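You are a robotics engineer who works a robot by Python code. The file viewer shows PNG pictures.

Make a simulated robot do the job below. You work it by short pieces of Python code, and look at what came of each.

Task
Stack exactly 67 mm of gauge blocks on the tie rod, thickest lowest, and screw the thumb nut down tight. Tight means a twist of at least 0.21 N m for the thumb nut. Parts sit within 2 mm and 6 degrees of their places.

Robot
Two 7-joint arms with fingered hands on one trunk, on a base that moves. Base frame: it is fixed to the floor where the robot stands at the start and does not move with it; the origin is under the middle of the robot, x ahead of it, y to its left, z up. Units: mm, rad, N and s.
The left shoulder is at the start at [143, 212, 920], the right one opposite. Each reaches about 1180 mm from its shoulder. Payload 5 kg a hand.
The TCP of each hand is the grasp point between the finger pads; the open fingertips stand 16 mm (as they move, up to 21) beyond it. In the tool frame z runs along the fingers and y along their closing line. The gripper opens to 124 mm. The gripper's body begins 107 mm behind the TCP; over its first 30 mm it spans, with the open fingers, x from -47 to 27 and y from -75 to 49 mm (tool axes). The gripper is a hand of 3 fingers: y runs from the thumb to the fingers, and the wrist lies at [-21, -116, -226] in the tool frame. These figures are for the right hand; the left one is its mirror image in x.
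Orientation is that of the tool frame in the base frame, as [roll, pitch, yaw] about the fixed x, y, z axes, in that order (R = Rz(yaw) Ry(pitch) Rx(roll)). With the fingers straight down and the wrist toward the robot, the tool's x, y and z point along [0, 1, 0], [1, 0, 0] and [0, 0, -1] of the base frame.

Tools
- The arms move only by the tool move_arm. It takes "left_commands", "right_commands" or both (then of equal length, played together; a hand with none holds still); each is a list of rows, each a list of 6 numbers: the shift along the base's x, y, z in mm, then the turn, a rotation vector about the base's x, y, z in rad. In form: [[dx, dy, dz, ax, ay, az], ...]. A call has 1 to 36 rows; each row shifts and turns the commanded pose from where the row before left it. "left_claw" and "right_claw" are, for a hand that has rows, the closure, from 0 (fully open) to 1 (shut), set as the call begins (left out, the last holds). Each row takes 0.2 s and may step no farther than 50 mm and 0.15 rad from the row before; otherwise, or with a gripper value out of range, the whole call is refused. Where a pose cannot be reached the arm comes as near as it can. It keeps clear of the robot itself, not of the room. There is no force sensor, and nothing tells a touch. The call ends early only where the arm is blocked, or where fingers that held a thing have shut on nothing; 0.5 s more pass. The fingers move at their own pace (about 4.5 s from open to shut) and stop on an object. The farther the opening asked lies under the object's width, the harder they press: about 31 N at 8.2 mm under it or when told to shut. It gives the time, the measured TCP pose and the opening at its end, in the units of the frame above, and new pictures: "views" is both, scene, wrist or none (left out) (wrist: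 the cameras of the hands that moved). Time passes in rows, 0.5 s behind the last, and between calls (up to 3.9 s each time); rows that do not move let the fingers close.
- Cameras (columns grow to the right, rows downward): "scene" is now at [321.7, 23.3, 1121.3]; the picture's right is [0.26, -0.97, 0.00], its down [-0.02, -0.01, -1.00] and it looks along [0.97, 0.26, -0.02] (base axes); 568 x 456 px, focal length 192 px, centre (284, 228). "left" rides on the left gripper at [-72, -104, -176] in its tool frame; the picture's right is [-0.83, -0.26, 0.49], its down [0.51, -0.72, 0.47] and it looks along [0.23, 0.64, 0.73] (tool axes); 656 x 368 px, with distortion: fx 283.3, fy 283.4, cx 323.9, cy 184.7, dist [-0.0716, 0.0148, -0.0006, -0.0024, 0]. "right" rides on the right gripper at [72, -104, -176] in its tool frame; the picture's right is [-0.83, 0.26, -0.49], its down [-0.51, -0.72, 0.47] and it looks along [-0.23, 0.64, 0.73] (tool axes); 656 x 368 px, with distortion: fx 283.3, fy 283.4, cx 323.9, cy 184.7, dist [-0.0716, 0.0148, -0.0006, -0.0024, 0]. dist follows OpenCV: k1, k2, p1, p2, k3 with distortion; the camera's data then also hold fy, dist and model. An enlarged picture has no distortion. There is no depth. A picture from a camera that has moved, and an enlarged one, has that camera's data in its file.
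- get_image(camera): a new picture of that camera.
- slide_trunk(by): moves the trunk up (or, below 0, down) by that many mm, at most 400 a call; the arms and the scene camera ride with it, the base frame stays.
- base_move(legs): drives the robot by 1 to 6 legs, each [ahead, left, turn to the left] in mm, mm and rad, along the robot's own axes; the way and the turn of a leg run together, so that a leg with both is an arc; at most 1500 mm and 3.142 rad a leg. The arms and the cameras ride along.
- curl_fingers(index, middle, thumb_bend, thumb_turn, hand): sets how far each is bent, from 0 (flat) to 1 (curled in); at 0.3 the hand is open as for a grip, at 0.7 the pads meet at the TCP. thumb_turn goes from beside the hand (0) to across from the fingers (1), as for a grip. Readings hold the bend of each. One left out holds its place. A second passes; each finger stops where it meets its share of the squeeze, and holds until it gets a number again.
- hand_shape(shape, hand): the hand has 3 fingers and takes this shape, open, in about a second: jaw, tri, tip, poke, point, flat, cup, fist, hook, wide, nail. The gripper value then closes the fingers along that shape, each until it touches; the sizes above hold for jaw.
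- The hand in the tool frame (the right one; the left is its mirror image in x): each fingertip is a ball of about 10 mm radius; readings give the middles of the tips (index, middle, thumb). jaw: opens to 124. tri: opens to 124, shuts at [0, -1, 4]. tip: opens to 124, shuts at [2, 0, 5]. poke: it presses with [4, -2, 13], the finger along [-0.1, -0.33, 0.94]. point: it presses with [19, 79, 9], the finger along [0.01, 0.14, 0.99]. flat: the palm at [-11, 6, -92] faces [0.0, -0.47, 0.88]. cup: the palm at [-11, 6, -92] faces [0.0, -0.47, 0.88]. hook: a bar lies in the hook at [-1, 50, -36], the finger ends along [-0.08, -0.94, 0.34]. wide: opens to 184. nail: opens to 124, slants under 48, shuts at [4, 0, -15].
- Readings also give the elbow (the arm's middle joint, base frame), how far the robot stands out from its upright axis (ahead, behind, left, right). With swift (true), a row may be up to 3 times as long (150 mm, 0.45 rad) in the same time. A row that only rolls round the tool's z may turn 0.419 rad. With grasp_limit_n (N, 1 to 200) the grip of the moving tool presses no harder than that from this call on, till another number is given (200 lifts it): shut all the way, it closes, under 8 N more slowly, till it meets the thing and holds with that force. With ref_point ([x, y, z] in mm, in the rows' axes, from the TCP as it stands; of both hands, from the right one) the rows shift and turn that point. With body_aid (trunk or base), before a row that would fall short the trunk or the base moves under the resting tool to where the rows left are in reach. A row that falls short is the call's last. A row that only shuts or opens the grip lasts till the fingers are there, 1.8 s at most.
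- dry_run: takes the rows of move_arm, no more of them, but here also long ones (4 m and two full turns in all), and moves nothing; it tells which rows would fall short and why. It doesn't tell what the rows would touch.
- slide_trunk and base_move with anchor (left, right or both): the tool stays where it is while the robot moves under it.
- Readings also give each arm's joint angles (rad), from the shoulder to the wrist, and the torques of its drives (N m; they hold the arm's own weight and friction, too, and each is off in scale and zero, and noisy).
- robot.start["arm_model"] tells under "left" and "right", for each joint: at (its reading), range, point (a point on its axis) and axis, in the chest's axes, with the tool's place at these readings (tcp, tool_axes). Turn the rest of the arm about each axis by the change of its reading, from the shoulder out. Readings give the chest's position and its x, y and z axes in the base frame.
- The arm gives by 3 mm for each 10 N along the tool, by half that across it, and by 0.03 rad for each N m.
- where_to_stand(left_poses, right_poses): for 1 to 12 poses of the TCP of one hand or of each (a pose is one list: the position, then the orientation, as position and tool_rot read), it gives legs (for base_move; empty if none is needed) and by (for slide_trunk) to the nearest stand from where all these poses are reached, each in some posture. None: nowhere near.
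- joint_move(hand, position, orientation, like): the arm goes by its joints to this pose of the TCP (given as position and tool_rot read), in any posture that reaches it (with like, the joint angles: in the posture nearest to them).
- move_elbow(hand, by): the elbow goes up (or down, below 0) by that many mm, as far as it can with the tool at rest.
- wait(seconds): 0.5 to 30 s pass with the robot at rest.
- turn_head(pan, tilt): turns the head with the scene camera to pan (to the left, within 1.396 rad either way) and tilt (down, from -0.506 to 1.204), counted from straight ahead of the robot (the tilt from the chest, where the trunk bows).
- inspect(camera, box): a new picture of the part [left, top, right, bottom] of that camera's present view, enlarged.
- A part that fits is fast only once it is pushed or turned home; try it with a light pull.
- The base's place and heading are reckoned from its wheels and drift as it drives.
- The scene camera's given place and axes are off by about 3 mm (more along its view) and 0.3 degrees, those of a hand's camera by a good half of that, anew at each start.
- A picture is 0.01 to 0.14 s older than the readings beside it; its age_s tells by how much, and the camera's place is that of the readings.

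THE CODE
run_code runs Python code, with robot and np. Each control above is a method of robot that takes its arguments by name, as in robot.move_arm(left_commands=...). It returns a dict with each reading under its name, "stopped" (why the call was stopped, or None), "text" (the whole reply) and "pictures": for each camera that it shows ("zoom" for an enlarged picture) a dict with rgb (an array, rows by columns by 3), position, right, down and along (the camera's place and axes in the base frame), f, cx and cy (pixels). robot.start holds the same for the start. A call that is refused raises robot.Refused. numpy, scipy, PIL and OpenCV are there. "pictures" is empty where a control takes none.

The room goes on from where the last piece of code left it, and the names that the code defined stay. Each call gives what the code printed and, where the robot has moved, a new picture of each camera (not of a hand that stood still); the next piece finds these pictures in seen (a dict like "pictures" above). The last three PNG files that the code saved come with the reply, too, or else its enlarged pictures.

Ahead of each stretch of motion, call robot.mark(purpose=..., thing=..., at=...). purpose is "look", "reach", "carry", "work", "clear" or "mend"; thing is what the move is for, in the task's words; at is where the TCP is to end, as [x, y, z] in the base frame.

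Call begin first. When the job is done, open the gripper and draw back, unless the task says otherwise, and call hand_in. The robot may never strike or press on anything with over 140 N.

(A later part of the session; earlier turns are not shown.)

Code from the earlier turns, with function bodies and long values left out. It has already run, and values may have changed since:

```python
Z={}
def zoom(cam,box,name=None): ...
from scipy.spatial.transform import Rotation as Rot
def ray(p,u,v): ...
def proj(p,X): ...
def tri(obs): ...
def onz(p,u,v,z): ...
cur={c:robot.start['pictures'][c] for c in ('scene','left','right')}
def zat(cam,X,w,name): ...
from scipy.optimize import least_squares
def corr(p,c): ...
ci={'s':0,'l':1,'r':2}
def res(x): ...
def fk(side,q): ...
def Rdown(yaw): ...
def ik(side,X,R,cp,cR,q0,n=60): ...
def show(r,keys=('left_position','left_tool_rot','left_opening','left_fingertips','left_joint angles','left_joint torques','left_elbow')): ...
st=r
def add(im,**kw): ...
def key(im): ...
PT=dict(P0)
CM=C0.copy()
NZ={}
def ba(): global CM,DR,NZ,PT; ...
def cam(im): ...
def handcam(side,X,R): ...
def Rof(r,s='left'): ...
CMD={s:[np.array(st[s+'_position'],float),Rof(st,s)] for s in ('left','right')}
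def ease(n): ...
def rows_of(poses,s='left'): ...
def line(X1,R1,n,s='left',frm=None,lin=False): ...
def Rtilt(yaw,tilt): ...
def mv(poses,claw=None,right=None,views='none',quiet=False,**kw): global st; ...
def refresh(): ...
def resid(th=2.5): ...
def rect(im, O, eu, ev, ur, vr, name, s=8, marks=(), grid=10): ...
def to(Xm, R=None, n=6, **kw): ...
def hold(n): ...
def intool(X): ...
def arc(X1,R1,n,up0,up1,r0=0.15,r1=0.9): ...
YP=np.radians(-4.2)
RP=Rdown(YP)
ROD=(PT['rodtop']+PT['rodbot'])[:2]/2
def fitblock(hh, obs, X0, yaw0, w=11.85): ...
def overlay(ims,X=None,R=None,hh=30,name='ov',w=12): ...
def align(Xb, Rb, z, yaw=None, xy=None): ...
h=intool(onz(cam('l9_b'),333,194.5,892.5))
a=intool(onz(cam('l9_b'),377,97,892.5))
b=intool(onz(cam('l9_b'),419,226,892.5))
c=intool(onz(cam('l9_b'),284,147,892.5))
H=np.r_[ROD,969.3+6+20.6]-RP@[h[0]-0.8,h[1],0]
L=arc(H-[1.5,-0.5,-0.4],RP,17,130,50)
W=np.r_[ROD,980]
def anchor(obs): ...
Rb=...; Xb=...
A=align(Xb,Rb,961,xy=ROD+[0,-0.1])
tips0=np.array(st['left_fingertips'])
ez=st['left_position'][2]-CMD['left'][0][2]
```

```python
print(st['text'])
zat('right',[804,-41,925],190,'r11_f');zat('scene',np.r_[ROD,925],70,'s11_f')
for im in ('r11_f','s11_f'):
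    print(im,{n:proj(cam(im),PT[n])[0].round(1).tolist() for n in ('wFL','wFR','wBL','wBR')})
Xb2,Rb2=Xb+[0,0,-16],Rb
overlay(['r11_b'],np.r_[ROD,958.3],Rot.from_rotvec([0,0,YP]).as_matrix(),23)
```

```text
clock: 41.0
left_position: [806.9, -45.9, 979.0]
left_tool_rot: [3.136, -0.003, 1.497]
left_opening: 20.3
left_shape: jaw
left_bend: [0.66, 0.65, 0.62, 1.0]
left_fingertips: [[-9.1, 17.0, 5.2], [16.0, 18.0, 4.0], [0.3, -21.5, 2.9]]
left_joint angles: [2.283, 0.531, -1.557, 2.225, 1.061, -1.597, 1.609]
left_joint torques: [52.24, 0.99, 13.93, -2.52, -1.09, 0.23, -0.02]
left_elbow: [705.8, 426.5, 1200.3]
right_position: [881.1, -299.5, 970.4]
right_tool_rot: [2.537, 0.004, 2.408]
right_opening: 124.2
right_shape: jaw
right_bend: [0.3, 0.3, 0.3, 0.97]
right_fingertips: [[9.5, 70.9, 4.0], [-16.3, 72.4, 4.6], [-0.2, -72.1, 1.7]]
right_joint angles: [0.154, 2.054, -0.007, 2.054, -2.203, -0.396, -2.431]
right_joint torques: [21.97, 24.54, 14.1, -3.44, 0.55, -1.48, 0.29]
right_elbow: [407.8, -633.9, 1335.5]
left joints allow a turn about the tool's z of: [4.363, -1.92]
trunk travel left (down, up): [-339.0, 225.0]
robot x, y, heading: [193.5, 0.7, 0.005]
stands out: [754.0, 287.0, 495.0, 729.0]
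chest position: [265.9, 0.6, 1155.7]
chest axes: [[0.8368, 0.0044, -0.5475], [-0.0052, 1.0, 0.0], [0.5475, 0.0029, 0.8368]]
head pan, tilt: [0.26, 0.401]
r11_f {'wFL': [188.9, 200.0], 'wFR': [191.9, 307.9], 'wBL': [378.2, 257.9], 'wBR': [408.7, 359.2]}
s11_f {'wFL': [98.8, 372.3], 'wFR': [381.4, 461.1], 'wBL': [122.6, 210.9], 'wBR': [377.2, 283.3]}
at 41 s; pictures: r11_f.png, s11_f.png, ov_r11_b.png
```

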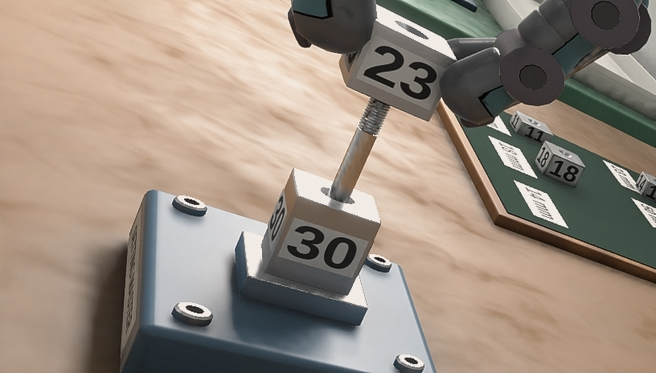

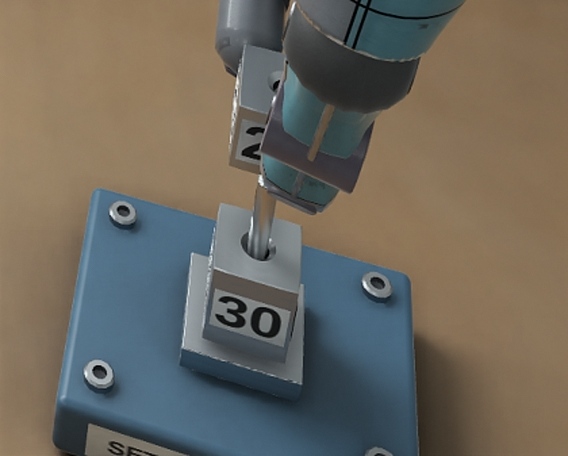

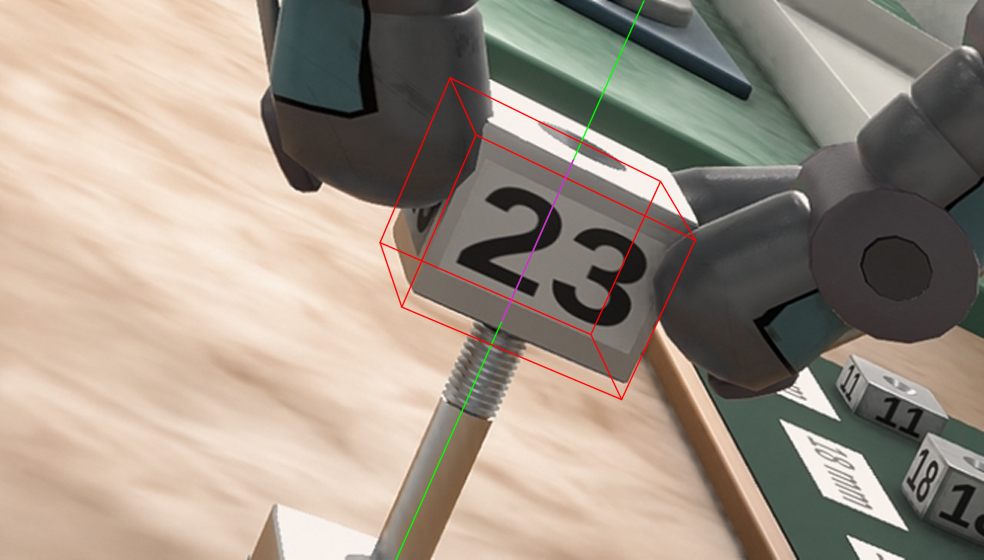

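```python
X=CMD['left'][0]
mv(line([X[0]-0.3,X[1],941.9],None,7));refresh()
zat('right',np.r_[ROD,930],130,'r12_b');zat('left',np.r_[ROD,930],160,'l12_b');
```

```text
t 42.6 stopped None
  left_position [804.8, -46.4, 941.0]
  left_tool_rot [3.136, -0.002, 1.497]
  left_opening 20.2
  left_fingertips [[-9.1, 17.0, 5.2], [16.0, 18.0, 4.0], [0.6, -20.7, 2.9]]
  left_joint angles [2.225, 0.529, -1.595, 2.236, 0.979, -1.583, 1.63]
  left_joint torques [52.96, 1.71, 14.35, -0.92, -0.83, 0.04, 0.02]
  left_elbow [708.2, 425.4, 1176.0]
  cmd [803.12 -46.05 941.9 ] err [ 1.68 -0.35 -0.9 ] [-0.09  0.07  0.26]
at 43 s; pictures: scene, left, r12_b.png, l12_b.png
```

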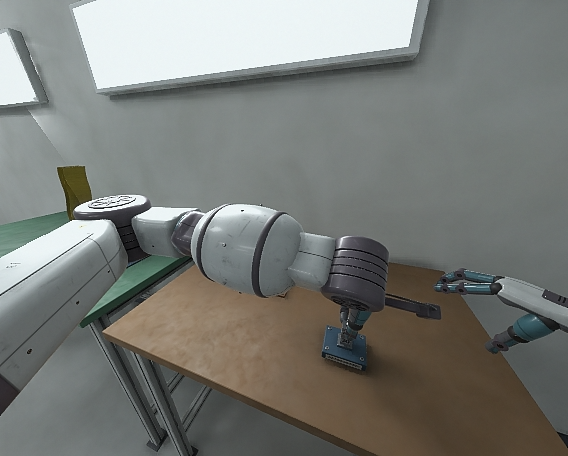

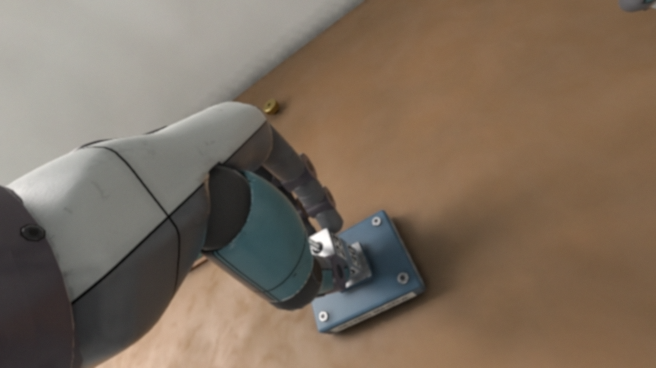

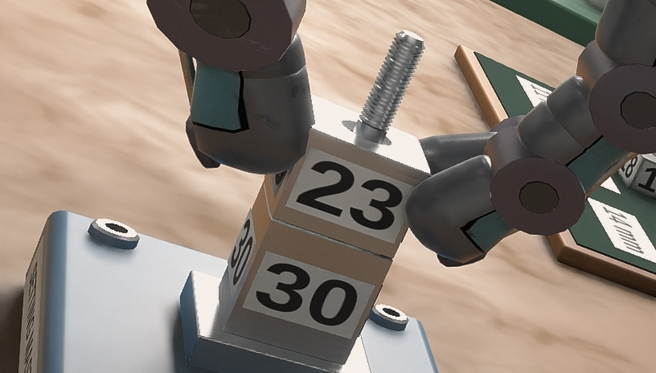

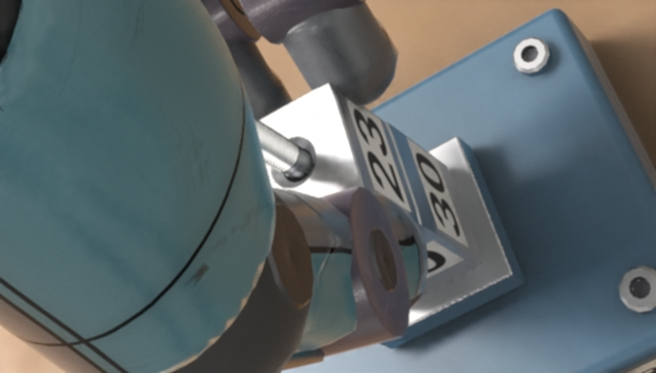

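```python
X0=CMD['left'][0].copy()
robot.mark(purpose='clear',thing='23 mm gauge block',at=[X0[0],X0[1],996])
mv(hold(3)+line([X0[0],X0[1],996],None,5),claw=0.68,quiet=True)
c14=(np.mean([PT['14'+k] for k in 'abcd'],0)+PT['h14'])/2;R14=Rdown(np.radians(-10.0))
G=np.r_[c14[:2],908]-R14@[2.6,-1.4,0]
L=arc(G-[1.3,-0.4,-0.8],R14,16,30,130)
print(np.array([p[0] for p in L]).round())
robot.mark(purpose='reach',thing='14 mm gauge block',at=[G[0],G[1],885.5])
mv(L);refresh()
zat('scene',c14+[0,0,5],45,'s13_b');zat('left',c14,160,'l13_b');zat('right',c14+[0,0,8],66,'r13_b');
```

```text
[[ 804.  -45. 1001.]
 [ 812.  -35. 1008.]
 [ 828.  -17. 1012.]
 [ 849.    9. 1015.]
 [ 875.   39. 1017.]
 [ 904.   74. 1018.]
 [ 936.  112. 1016.]
 [ 970.  152. 1013.]
 [1003.  191. 1008.]
 [1034.  229. 1000.]
 [1063.  263.  989.]
 [1087.  291.  973.]
 [1102.  310.  952.]
 [1108.  317.  929.]
 [1109.  317.  914.]
 [1109.  317.  909.]]
Traceback (most recent call last):
  File "code39", line 10, in <module>
    mv(L);refresh()
    ~~^^^
  File "code16", line 7, in mv
    st=robot.move_arm(**a)
Refused: row 8 steps farther than a row can; nothing moved
at 46 s; pictures: scene, left
```

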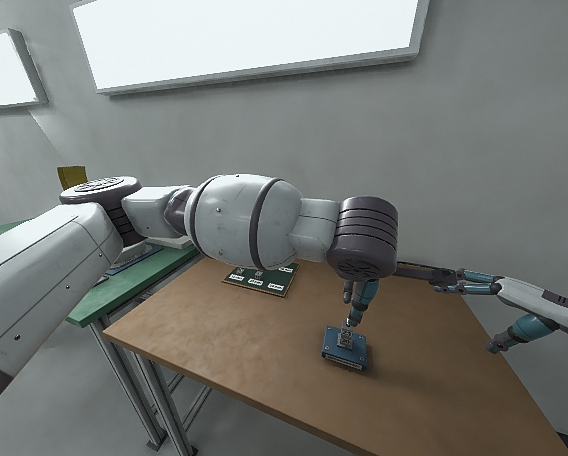

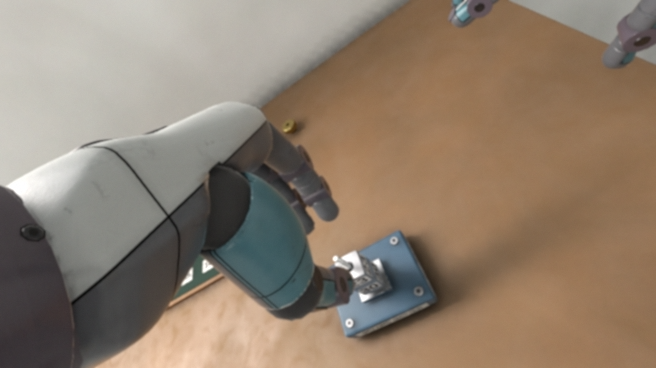

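```python
L=arc(G-[1.3,-0.4,-0.8],R14,18,15,120)
mv(L);refresh()
zat('scene',c14+[0,0,5],45,'s13_b');zat('left',c14,160,'l13_b');zat('right',c14+[0,0,8],66,'r13_b');
```

```text
t 49.6 stopped None
  left_position [1110.9, 316.4, 908.9]
  left_tool_rot [-3.137, -0.003, 1.394]
  left_opening 39.4
  left_fingertips [[-8.6, 28.8, 5.0], [15.4, 28.5, 4.3], [0.2, -30.5, 2.9]]
  left_joint angles [2.131, 0.892, -1.559, 1.461, 1.278, -0.979, 0.475]
  left_joint torques [60.89, 2.29, 15.06, -0.27, -0.22, 0.92, -0.05]
  left_elbow [608.0, 564.9, 1138.2]
  cmd [1108.76  317.46  908.8 ] err [ 2.14 -1.06  0.1 ] [ 0.22  0.23 -0.13]
at 50 s; pictures: scene, left, s13_b.png, l13_b.png, r13_b.png
```

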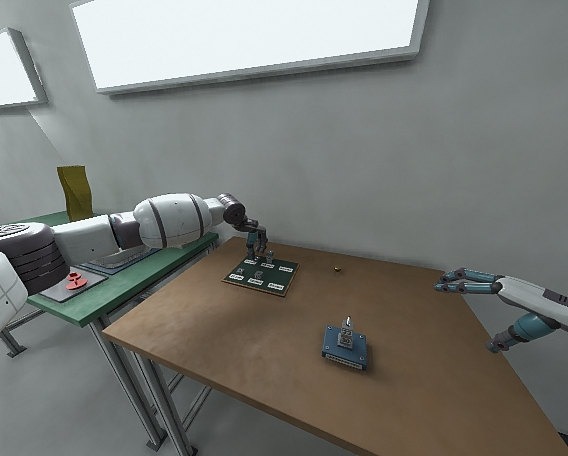

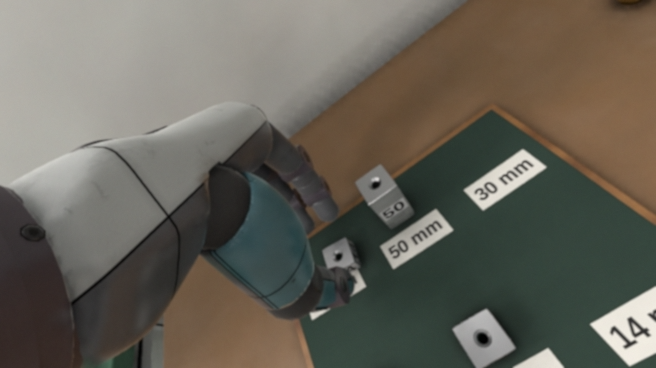

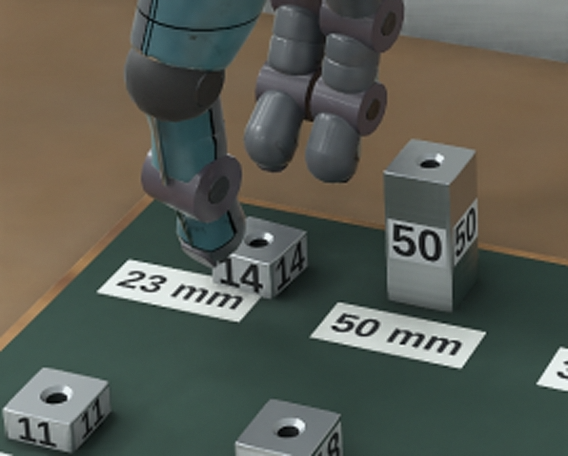

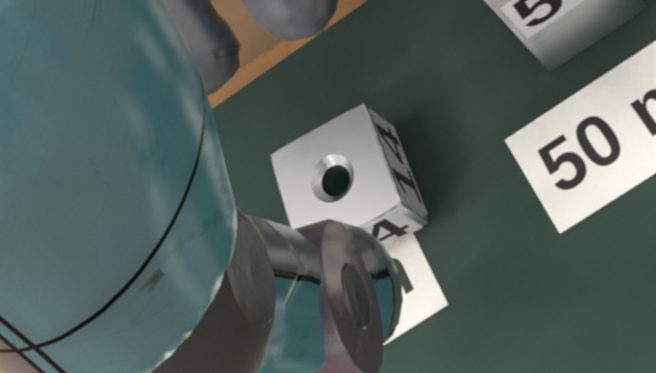

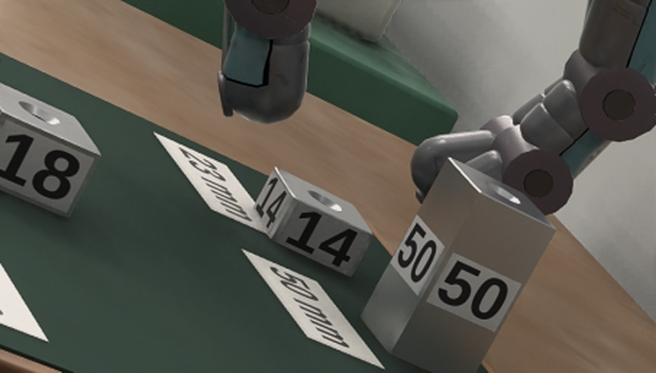

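```python
X=np.array([804.5,-46.4,996.2])
rect('r10_b',X+RP@[-9.1,0,0],RP[:,1],RP[:,2],(0,45),(-15,25),'fi',s=16,marks=[(17,5.2,10)],grid=5)
rect('r10_b',X+RP@[0.3,0,0],RP[:,1],RP[:,2],(-40,5),(-15,25),'th',s=16,marks=[(-21.5,2.9,10)],grid=5)
p=onz(cam('l13_b'),332.5,178,883.5);print(p,c14,intool(p))
print(tri([(cam('l13_b'),332.5,178),(cam('r13_b'),325,201),(cam('s13_b'),258,239)]))
```

```text
[1109.59  319.68  883.5 ] [1109.14  319.86  883.42] [ 2.92 -1.74 25.42]
(array([1109.92,  320.21,  883.01]), array([0.38, 0.13, 0.47]))
at 50 s; pictures: fi.png, th.png
```

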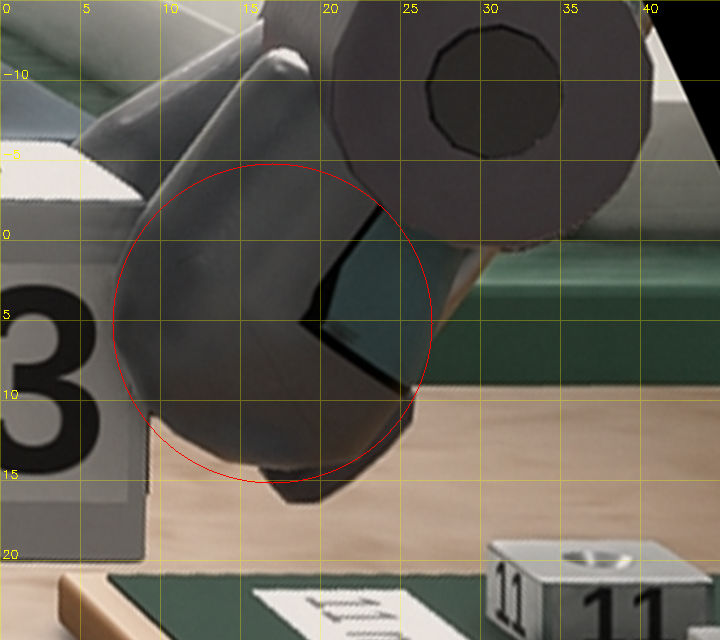

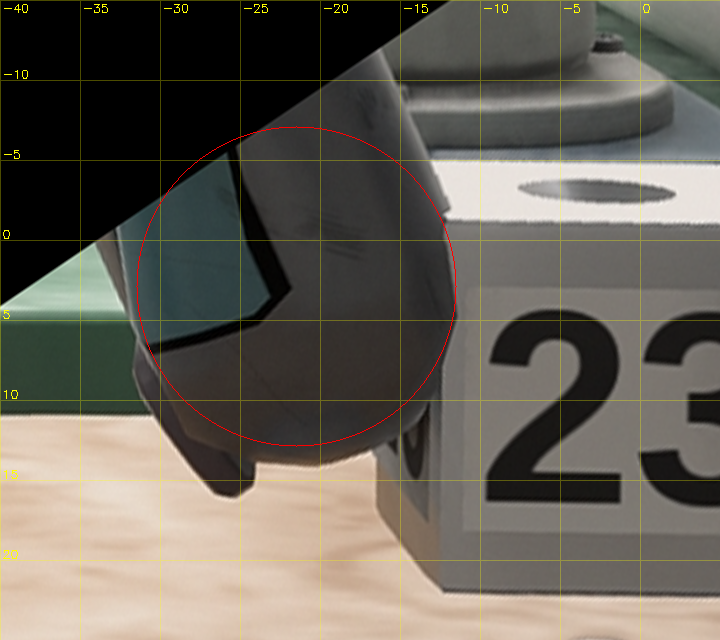

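```python
p0=robot.start['pictures']['left'];R0=Rof(robot.start);Rc0=np.stack([p0['right'],p0['down'],p0['along']],1)
TC_R=R0.T@Rc0;TC_t=R0.T@(p0['position']-np.array(robot.start['left_position']));print(TC_t)
def tcp_of(p):
    R=np.stack([p['right'],p['down'],p['along']],1)@TC_R.T;R=Rot.from_matrix(R).as_matrix();return p['position']-R@TC_t,R
for im in ('l2_b','l3_b','l4_b','l5_b','l6_b','l7_b','l8_b','l9_b','l10_b','l12_b','l13_b'):
    X,R=tcp_of(Z[im]);print(im,X,np.round(Rot.from_matrix(R).as_euler('xyz'),4).tolist())
g=robot.get_image(camera='left');print(g['text'],tcp_of(g['pictures']['left'])[0],tcp_of(seen['left'])[0] if 'left' in seen else None)
```

```text
[ -72.41 -104.16 -176.94]
l2_b [1044.66  301.01  944.75] [-3.1395, -0.0042, 1.0897]
l3_b [989.6  307.27 923.65] [3.1398, -0.0041, 2.7019]
l4_b [988.95 305.52 898.23] [3.1407, -0.001, 2.7009]
l5_b [ 805.25  -44.37 1004.64] [-3.1397, -0.0025, 1.501]
l6_b [803.65 -43.17 981.83] [3.1337, -0.0087, 1.4557]
l7_b [804.15 -42.88 919.83] [3.1337, -0.0087, 1.4557]
l8_b [1085.56  172.84  916.46] [-3.14, -0.0036, 1.3155]
l9_b [1084.12  172.07  889.95] [-3.1408, -0.0037, 1.3175]
l10_b [804.6  -46.38 996.38] [-3.1404, -0.0034, 1.4977]
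l12_b [803.84 -44.97 941.61] [3.1343, -0.0039, 1.4988]
l13_b [1110.03  316.25  909.  ] [-3.1393, -0.0064, 1.3949]
taken [1110.03  316.25  909.  ] [1110.03  316.25  909.  ]
at 50 s; pictures: none, as the robot has not moved
```

```python
X=CMD['left'][0]
mv(line([X[0],X[1]+0.3,885.7],None,5),quiet=True)
mv(hold(1),claw=1.0,grasp_limit_n=18)
refresh()
zat('left',c14,130,'l14_b');zat('right',c14,56,'r14_b');zat('scene',c14,40,'s14_b');
```

```text
t 52.5 stopped None
  left_position [1109.8, 318.4, 884.2]
  left_tool_rot [-3.139, -0.003, 1.394]
  left_opening 18.8
  left_fingertips [[-9.2, 15.9, 5.6], [16.0, 17.3, 5.7], [-0.6, -22.3, 3.6]]
  left_joint angles [2.098, 0.892, -1.559, 1.459, 1.255, -0.951, 0.482]
  left_joint torques [59.36, 2.95, 14.96, -0.38, -0.07, 0.76, -0.13]
  left_elbow [608.0, 562.8, 1127.2]
  cmd [1108.76  317.76  885.7 ] err [ 1.04  0.64 -1.5 ] [ 0.2   0.12 -0.13]
at 53 s; pictures: scene, left, l14_b.png, r14_b.png, s14_b.png
```

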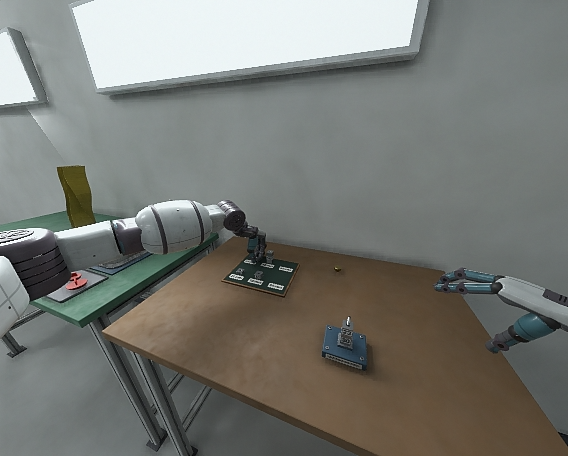

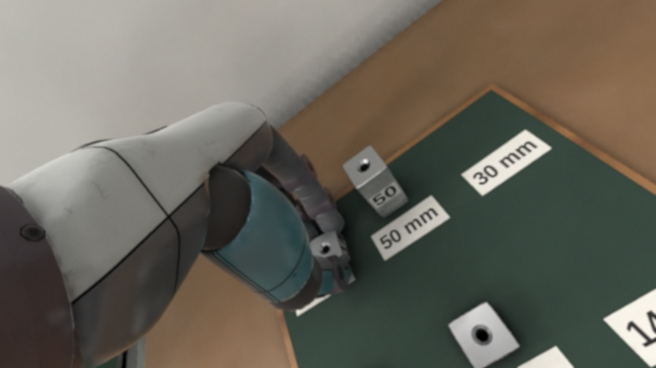

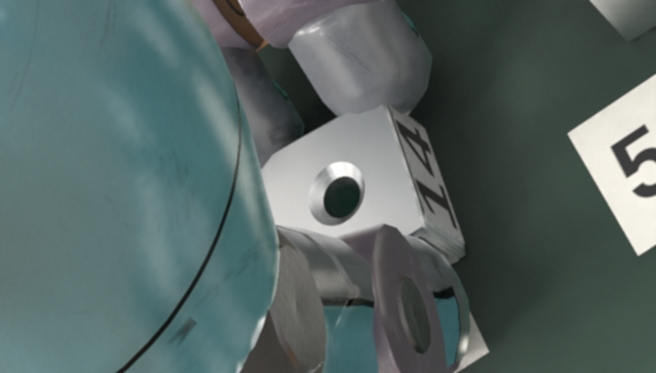

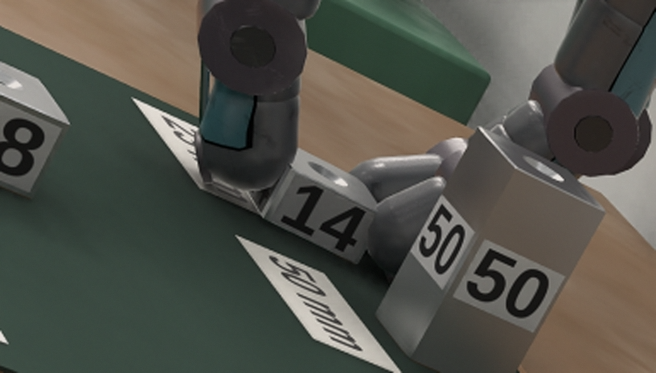

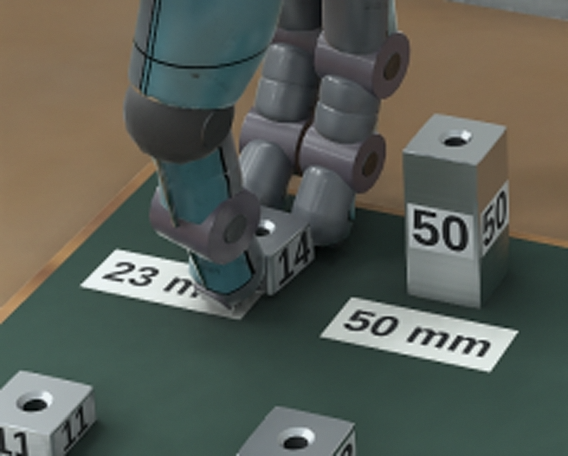

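```python
def intool_im(im,u,v,zt):
    X,R=tcp_of(Z[im]);o,d=ray(corr(Z[im],CM[1]),u,v);o=R.T@(o-X);d=R.T@d;return o+d*(zt-o[2])/d[2]
print('30',intool_im('l5_b',309,158,-1.4),'23',intool_im('l10_b',297,155.5,-2.25))
h=intool_im('l14_b',337,194,1.7);print('14',h)
h23=intool_im('l10_b',297,155.5,-2.25)
Hc=np.array([803.42,-46.0,969.3+6+15.7+0.4])-RP@np.r_[(h-h23)[:2],0]
L=arc(Hc,RP,21,250,40,r0=0.25)
print(np.array([p[0] for p in L]).round(),np.linalg.norm(np.array(rows_of(L))[:,:3],axis=1).max())
robot.mark(purpose='carry',thing='14 mm gauge block',at=[Hc[0],Hc[1],959.5])
mv(L);refresh()
W=np.r_[ROD,975]
zat('scene',W,50,'s15_b');zat('left',np.r_[ROD,980],130,'l15_b');zat('right',W,110,'r15_b');
```

```text
30 [ 2.52 -1.75 -1.4 ] 23 [ 5.97 -1.58 -2.25]
14 [ 2.31 -2.67  1.7 ]
[[1109.  318.  889.]
 [1109.  318.  899.]
 [1108.  317.  915.]
 [1107.  316.  937.]
 [1103.  311.  964.]
 [1093.  300.  992.]
 [1076.  279. 1017.]
 [1053.  252. 1034.]
 [1027.  221. 1045.]
 [ 999.  188. 1051.]
 [ 971.  154. 1052.]
 [ 943.  121. 1051.]
 [ 916.   89. 1047.]
 [ 890.   59. 1041.]
 [ 867.   32. 1035.]
 [ 847.    8. 1027.]
 [ 830.  -13. 1020.]
 [ 817.  -28. 1011.]
 [ 808.  -39. 1003.]
 [ 805.  -42.  995.]
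 [ 805.  -42.  991.]] 44.0831099586423
t 57.1 stopped None
  left_position [806.8, -41.3, 990.5]
  left_tool_rot [-3.137, -0.001, 1.497]
  left_opening 17.1
  left_fingertips [[-9.2, 15.9, 5.6], [16.0, 17.3, 5.7], [1.4, -21.3, 3.2]]
  left_joint angles [2.311, 0.543, -1.562, 2.222, 1.094, -1.58, 1.6]
  left_joint torques [52.3, 1.0, 12.79, -2.27, -0.99, 0.18, 0.06]
  left_elbow [701.3, 431.9, 1216.1]
  cmd [804.77 -42.44 991.4 ] err [ 2.03  1.14 -0.9 ] [ 0.08  0.26 -0.03]
at 57 s; pictures: scene, left, s15_b.png, l15_b.png, r15_b.png
```

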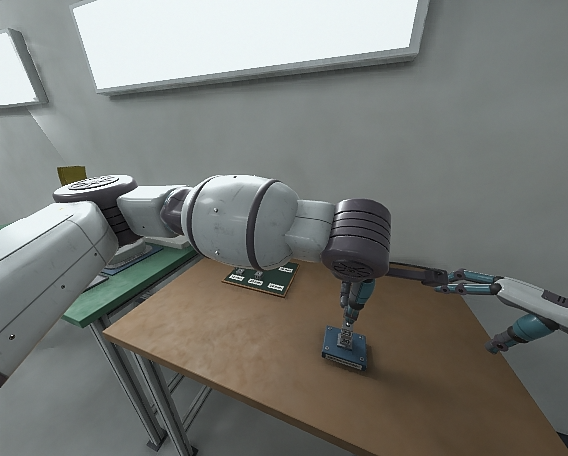

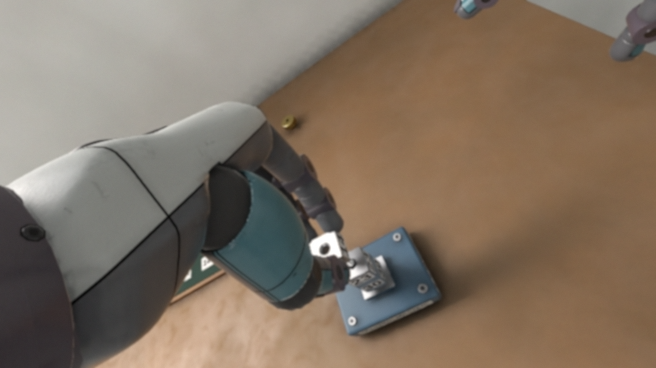

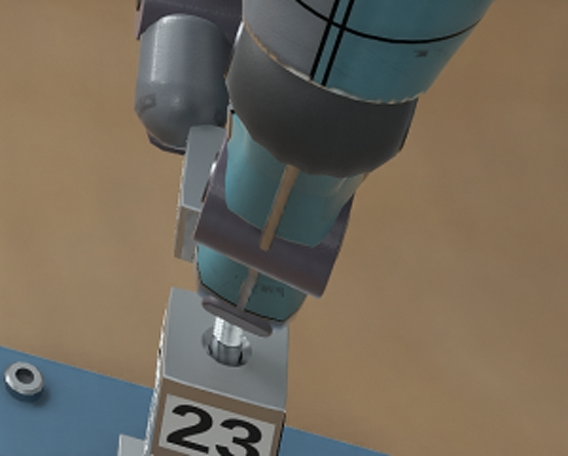

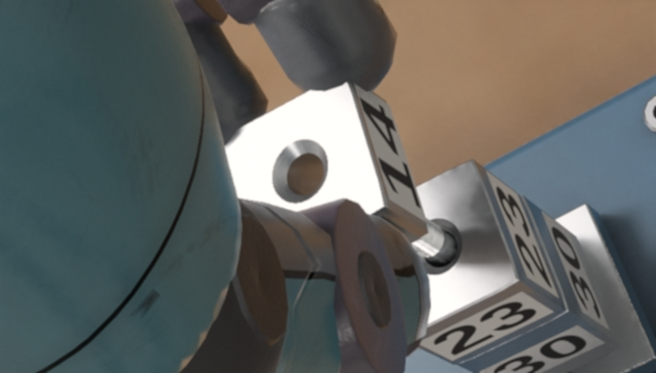

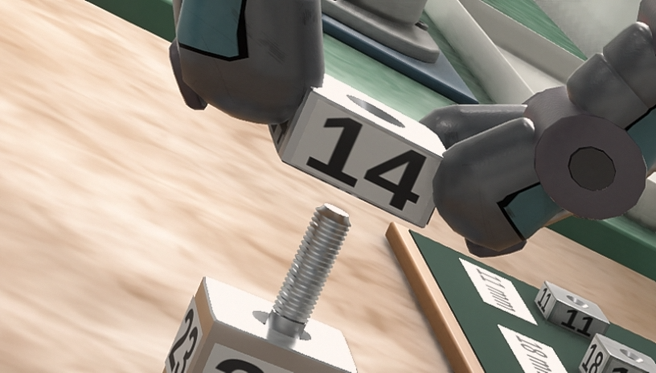

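```python
anchor([('r15_b',PT['rodtop'],(336.5,210))])
anchor([('s15_b',PT['wBL'],(23.5,377)),('s15_b',np.r_[ROD,943.8],(227,346))])
anchor([('l15_b',np.r_[ROD,943.8],(437,246))])
Xb,Rb=fitblock(14,[('r15_b',(-1,-1,0),(281,161)),('r15_b',(1,-1,0),(425,228)),('r15_b',(-1,-1,1),(312,91)),('r15_b',(0,0,1),(376,111)),('r15_b',(1,1,1),(419,120)),
 ('s15_b',(-1,1,0),(175,257)),('s15_b',(-1,1,1),(182,205)),('s15_b',(1,1,1),(188,124)),
 ('l15_b',(0,0,1),(300.5,171.5)),('l15_b',(1,-1,1),(349,79)),('l15_b',(-1,-1,1),(387,206)),('l15_b',(-1,-1,0),(428,231))],np.r_[ROD,975],YP,w=11.75)
print('rod',ROD,'offset',Xb[:2]-ROD,'in tool',intool(Xb))
overlay(['s15_b','l15_b','r15_b'],Xb,Rb,14)
for nm,cs in (('23 top',[(473,158),(519,280),(428,326)]),):
    q=[onz(cam('l15_b'),*uv,943.8) for uv in cs];print(nm,np.degrees(np.arctan2(*(q[0]-q[1])[1::-1])),np.degrees(np.arctan2(*(q[2]-q[1])[1::-1])))
```

```text
('r', 15) before [-1.07 -1.16] after [-0.03 -0.05]
('s', 15) before [ 0.13 -0.95 -0.73 -2.09] after [ 0.38  0.48 -0.35 -0.5 ]
('l', 15) before [-0.1  -3.85] after [-0.   -0.21]
bottom [803.04 -38.11 975.69] top [803.19 -38.38 989.69] rot deg [ 1.09  0.66 -3.5 ] 
res [ 0.7 -0.  -1.4  0.2  1.6 -0.2 -0.3 -2.7 12.2  4.  -1.9  1.9  1.2  0.7  0.2 -3.9 -0.4  2.4 -6.2 -4.5  2.4  0.4  1.4  3.3]
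rod [803.44 -40.28] offset [-0.41  2.16] in tool [ 2.89 -3.92 14.83]
23 top -5.143612799435931 85.8314175435812
at 57 s; pictures: ov_s15_b.png, ov_l15_b.png, ov_r15_b.png
```

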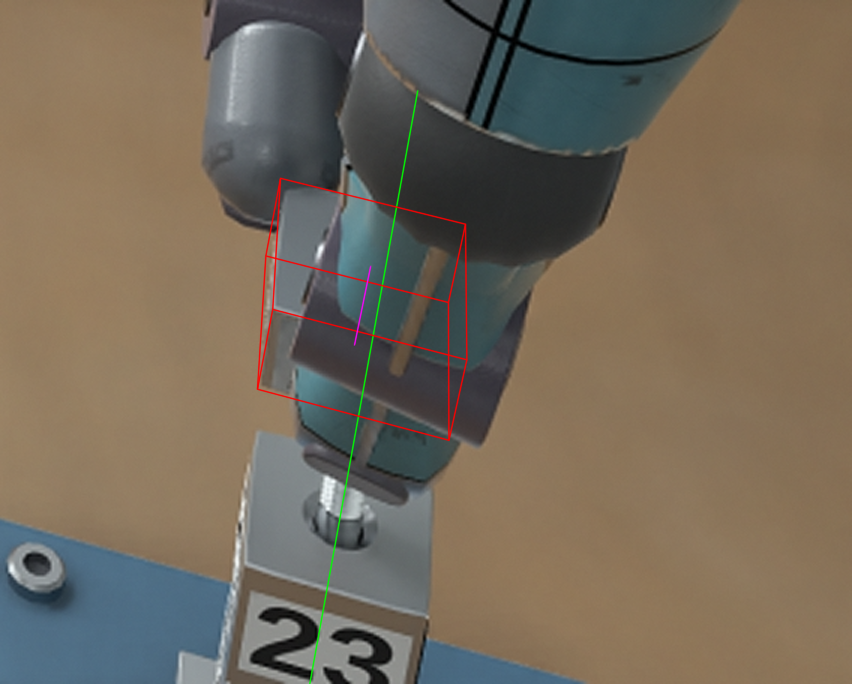

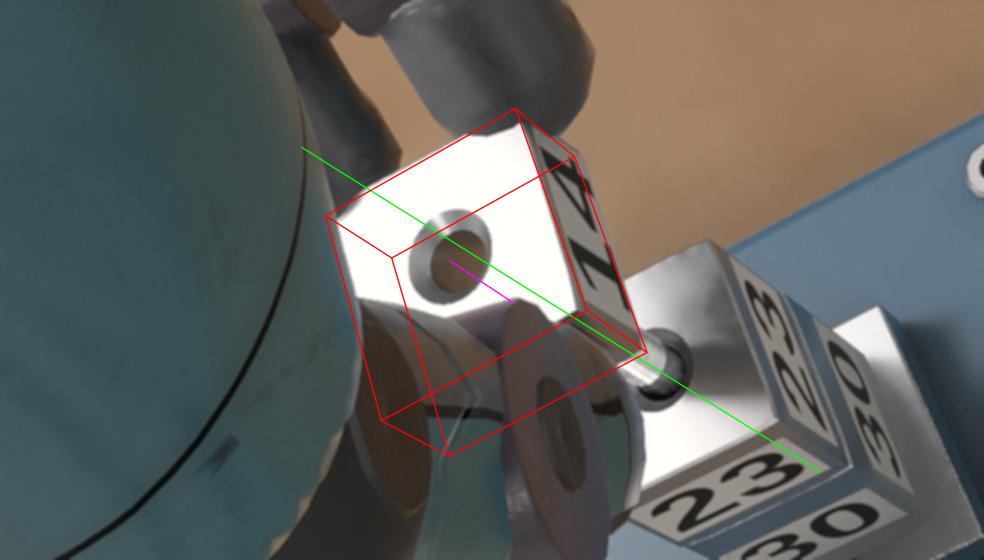

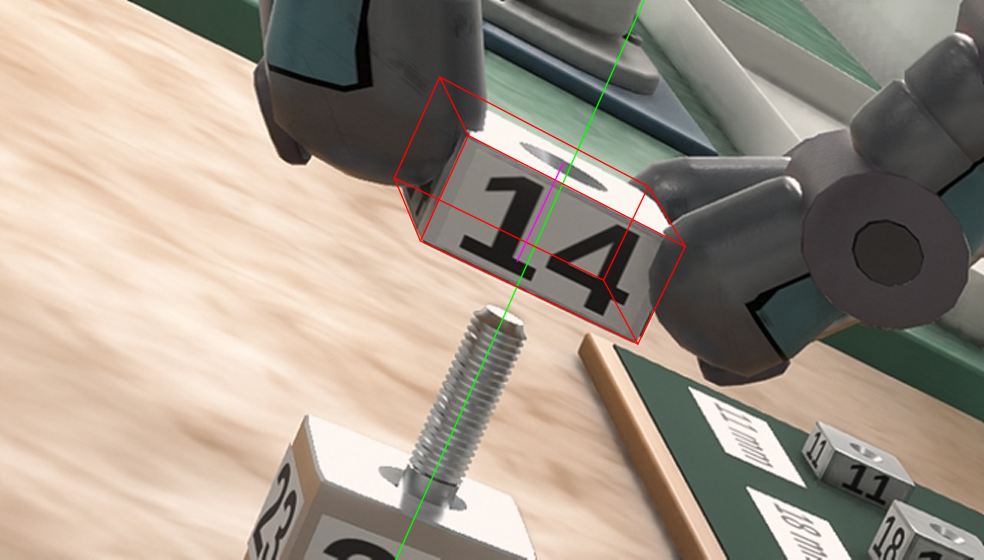

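```python
Rb_=Rot.from_rotvec(np.radians([0.4,0.5,-3.5])).as_matrix()
A=align(Xb,Rb_,972,xy=ROD+[0,0.0]);tips0=np.array(st['left_fingertips'])
mv(line(A[0],A[1],3)+line(A[0]-[0,0,10],A[1],4,frm=A,lin=True))
ez=st['left_position'][2]-CMD['left'][0][2];dt=np.abs(np.array(st['left_fingertips'])-tips0).max()
g=robot.get_image(camera='left')['pictures']['left']
df=np.abs(g['rgb'][236:256,315:336].astype(float)-cur['left']['rgb'][236:256,315:336]).mean();print(ez,dt,df)
if ez<1.2 and dt<2 and df<20:
    mv(line(A[0]-[0,0,972-943.5],A[1],5))
refresh()
zat('right',np.r_[ROD,940],130,'r16_b');zat('left',np.r_[ROD,945],160,'l16_b');
```

```text
t 58.8 stopped None
  left_position [807.0, -44.6, 976.3]
  left_tool_rot [3.136, 0.006, 1.489]
  left_opening 16.6
  left_fingertips [[-8.2, 15.6, 4.8], [16.0, 17.3, 5.7], [0.3, -21.8, 3.2]]
  left_joint angles [2.288, 0.541, -1.576, 2.229, 1.052, -1.569, 1.609]
  left_joint torques [51.91, 0.36, 14.1, -1.69, -0.99, 0.48, 0.2]
  left_elbow [706.7, 428.5, 1204.8]
  cmd [805.01 -44.54 977.76] err [ 1.99 -0.06 -1.46] [0.05 0.19 0.21]
-1.4604262434714883 1.0999999999999999 15.761111111111111
t 60.1 stopped None
  left_position [806.8, -43.8, 959.7]
  left_tool_rot [3.134, 0.006, 1.489]
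  left_opening 16.6
  left_fingertips [[-8.2, 15.6, 4.8], [16.0, 17.3, 5.7], [0.3, -21.8, 3.2]]
  left_joint angles [2.262, 0.541, -1.592, 2.234, 1.016, -1.562, 1.618]
  left_joint torques [51.66, -0.51, 12.57, -0.82, -0.7, 0.64, 0.1]
  left_elbow [702.6, 431.2, 1194.0]
  cmd [805.01 -44.54 959.26] err [1.79 0.74 0.44] [0.04 0.08 0.21]
at 60 s; pictures: scene, left, r16_b.png, l16_b.png
```

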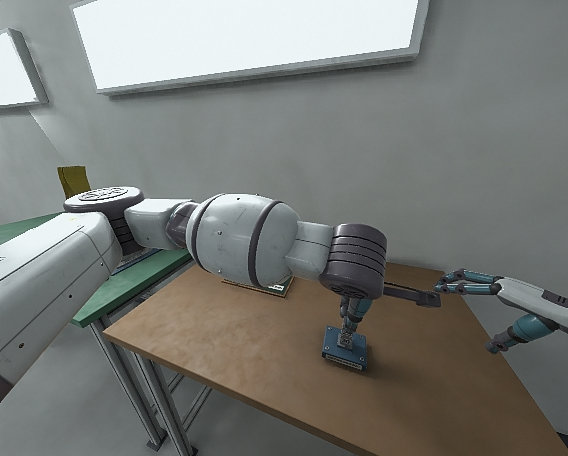

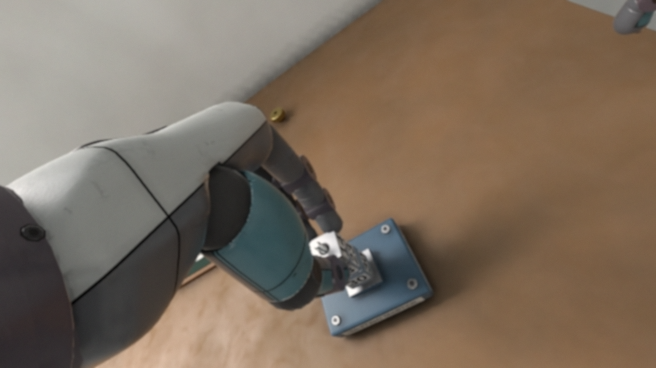

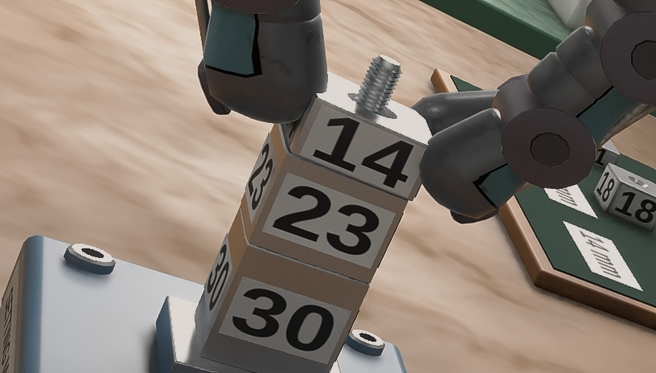

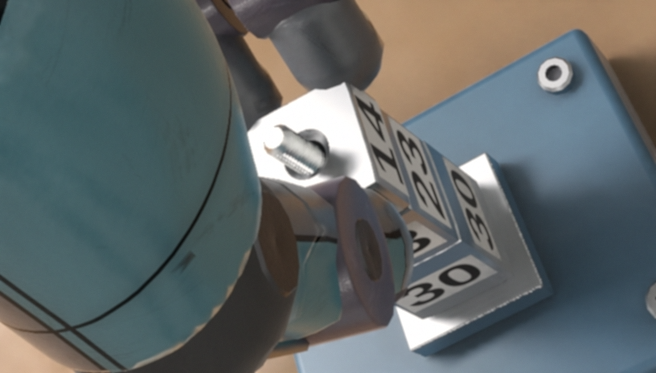

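```python
add('l8_nut',nut=(327,185.5))
zat('right',PT['nut']-[0,0,8],50,'r16_nut')
o=cam('r16_nut')['position'];d=PT['nut']-o;d[2]=0;d/=np.linalg.norm(d);eu=np.array([d[1],-d[0],0])
rect('r16_nut',PT['nut'],eu,np.array([0,0,-1.]),(-22,22),(-10,26),'nutrect',s=16,grid=5)
print(onz(cam('l8_nut'),327,185.5,PT['nut'][2]),PT['nut'],'slope',(o[2]-PT['nut'][2]+9)/np.linalg.norm((o-PT['nut'])[:2]))
print(np.linalg.norm(onz(cam('l8_nut'),305,193,878.3)-onz(cam('l8_nut'),349,178,878.3)))
```

```text
[1138.9   -21.19  878.28] [1138.59  -20.8   878.28] slope 0.32622482184110585
6.829290126989216
at 60 s; pictures: r16_nut.png, nutrect.png
```

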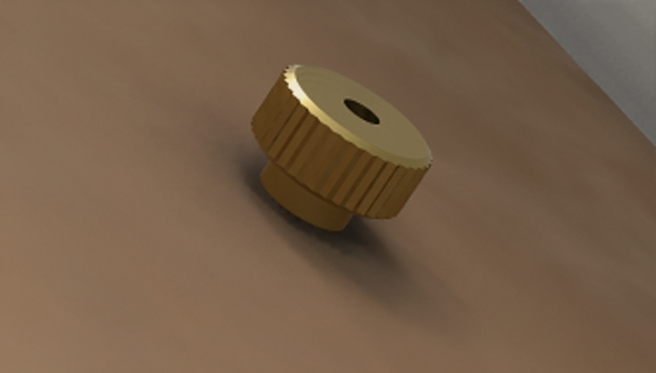

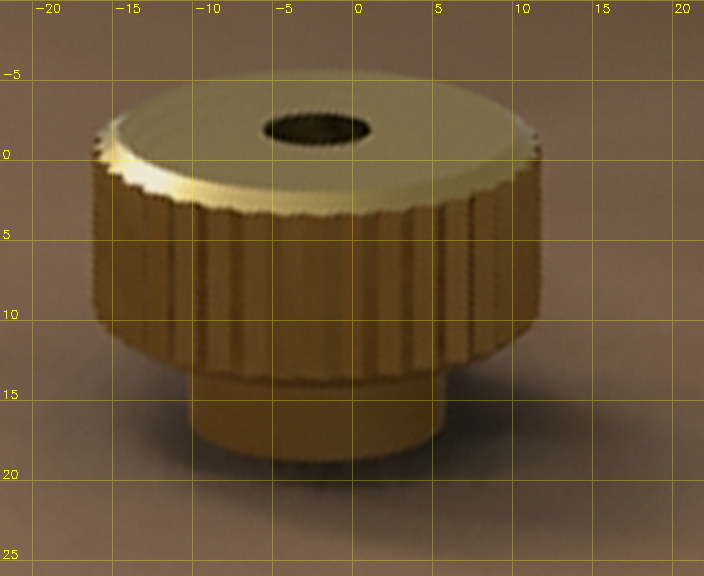

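```python
X0=CMD['left'][0].copy()
robot.mark(purpose='clear',thing='14 mm gauge block',at=[X0[0],X0[1],994])
mv(hold(3)+line([X0[0],X0[1],994],None,4),claw=0.655,quiet=True)
cN=PT['nut'].copy();RN=Rdown(np.radians(0))
G=np.r_[cN[:2],903]-RN@[3.0,0.3,0]
L=arc(G-[1.0,0,-0.6],RN,14,15,60)
print(np.linalg.norm(np.array(rows_of(L))[:,:3],axis=1).max())
robot.mark(purpose='reach',thing='thumb nut',at=[G[0],G[1],878])
mv(L);refresh()
zat('scene',cN+[0,0,5],45,'s17_b');zat('left',cN,160,'l17_b');zat('right',cN+[0,0,8],70,'r17_b');
```

```text
40.33829131429437
t 66.2 stopped None
  left_position [1139.1, -25.5, 905.2]
  left_tool_rot [-3.14, -0.001, 1.57]
  left_opening 41.7
  left_fingertips [[-8.2, 31.0, 4.7], [15.1, 31.4, 5.1], [-0.3, -32.0, 4.3]]
  left_joint angles [2.166, 0.337, -1.632, 1.312, 1.037, -1.183, 1.094]
  left_joint torques [70.46, 1.44, 13.63, 0.05, -0.62, 0.54, -0.14]
  left_elbow [743.7, 337.7, 1151.3]
  cmd [1137.29  -23.8   903.6 ] err [ 1.81 -1.7   1.6 ] [ 0.06  0.09 -0.05]
at 66 s; pictures: scene, left, s17_b.png, l17_b.png, r17_b.png
```

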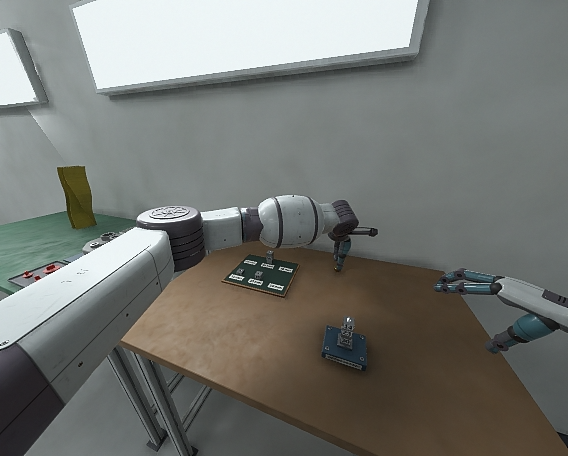

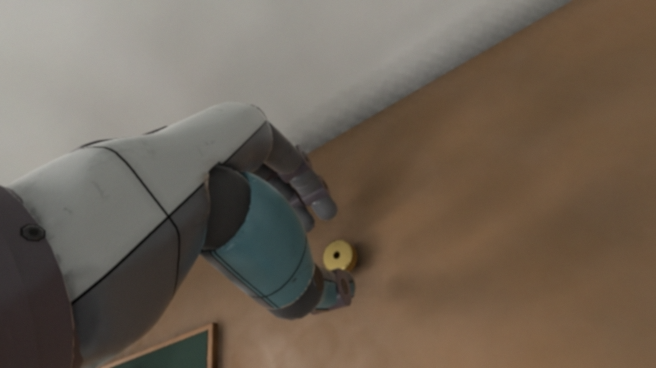

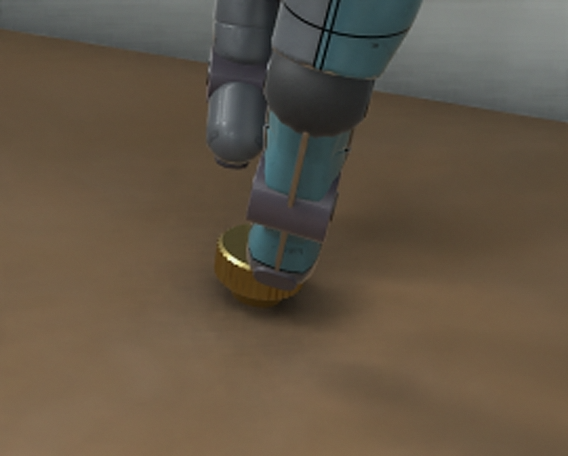

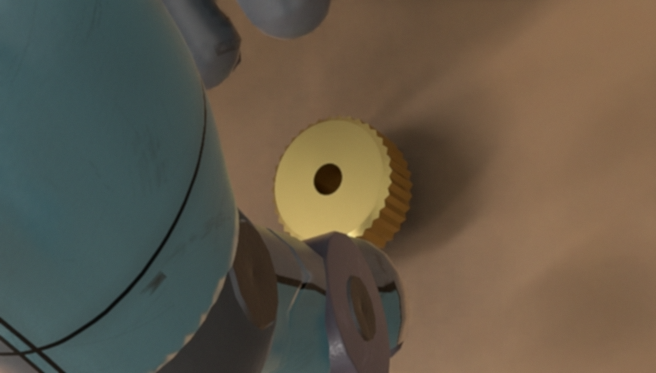

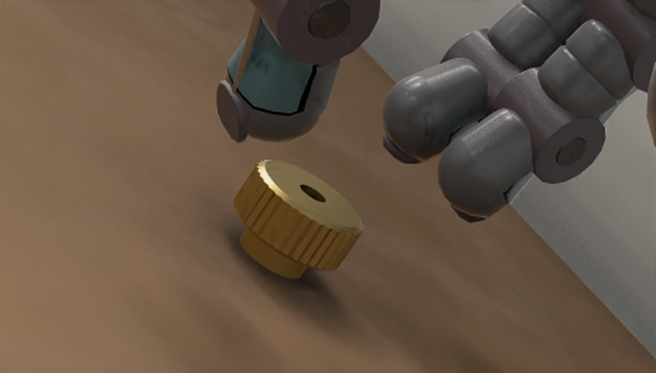

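```python
Xp,Rp=tcp_of(Z['l17_b']);print(Xp)
zt=(Xp[2]+903.3)/2-878.6
h=intool_im('l17_b',328,179,zt);print(h)
dxy=np.clip(RN@np.r_[h[:2]-[3.3,0.0],0],-2,2);print(dxy)
X=CMD['left'][0]+dxy
mv(line([X[0],X[1],878.4],None,5),quiet=True)
mv(hold(1),claw=1.0,grasp_limit_n=18)
refresh()
zat('left',cN,130,'l18_b');zat('right',cN,60,'r18_b');
```

```text
[1138.73  -23.61  904.67]
[ 3.8   0.07 25.38]
[0.07 0.5  0.  ]
t 69.1 stopped None
  left_position [1138.6, -23.9, 878.2]
  left_tool_rot [-3.14, -0.001, 1.572]
  left_opening 17.7
  left_fingertips [[-8.9, 14.6, 5.4], [15.9, 16.7, 5.0], [-0.1, -23.0, 4.4]]
  left_joint angles [2.133, 0.339, -1.635, 1.312, 1.005, -1.164, 1.108]
  left_joint torques [71.58, 2.47, 13.46, 0.11, -0.7, 0.46, -0.02]
  left_elbow [743.5, 338.4, 1134.9]
  cmd [1137.37  -23.3   878.4 ] err [ 1.23 -0.6  -0.2 ] [0.06 0.09 0.07]
at 69 s; pictures: scene, left, l18_b.png, r18_b.png
```

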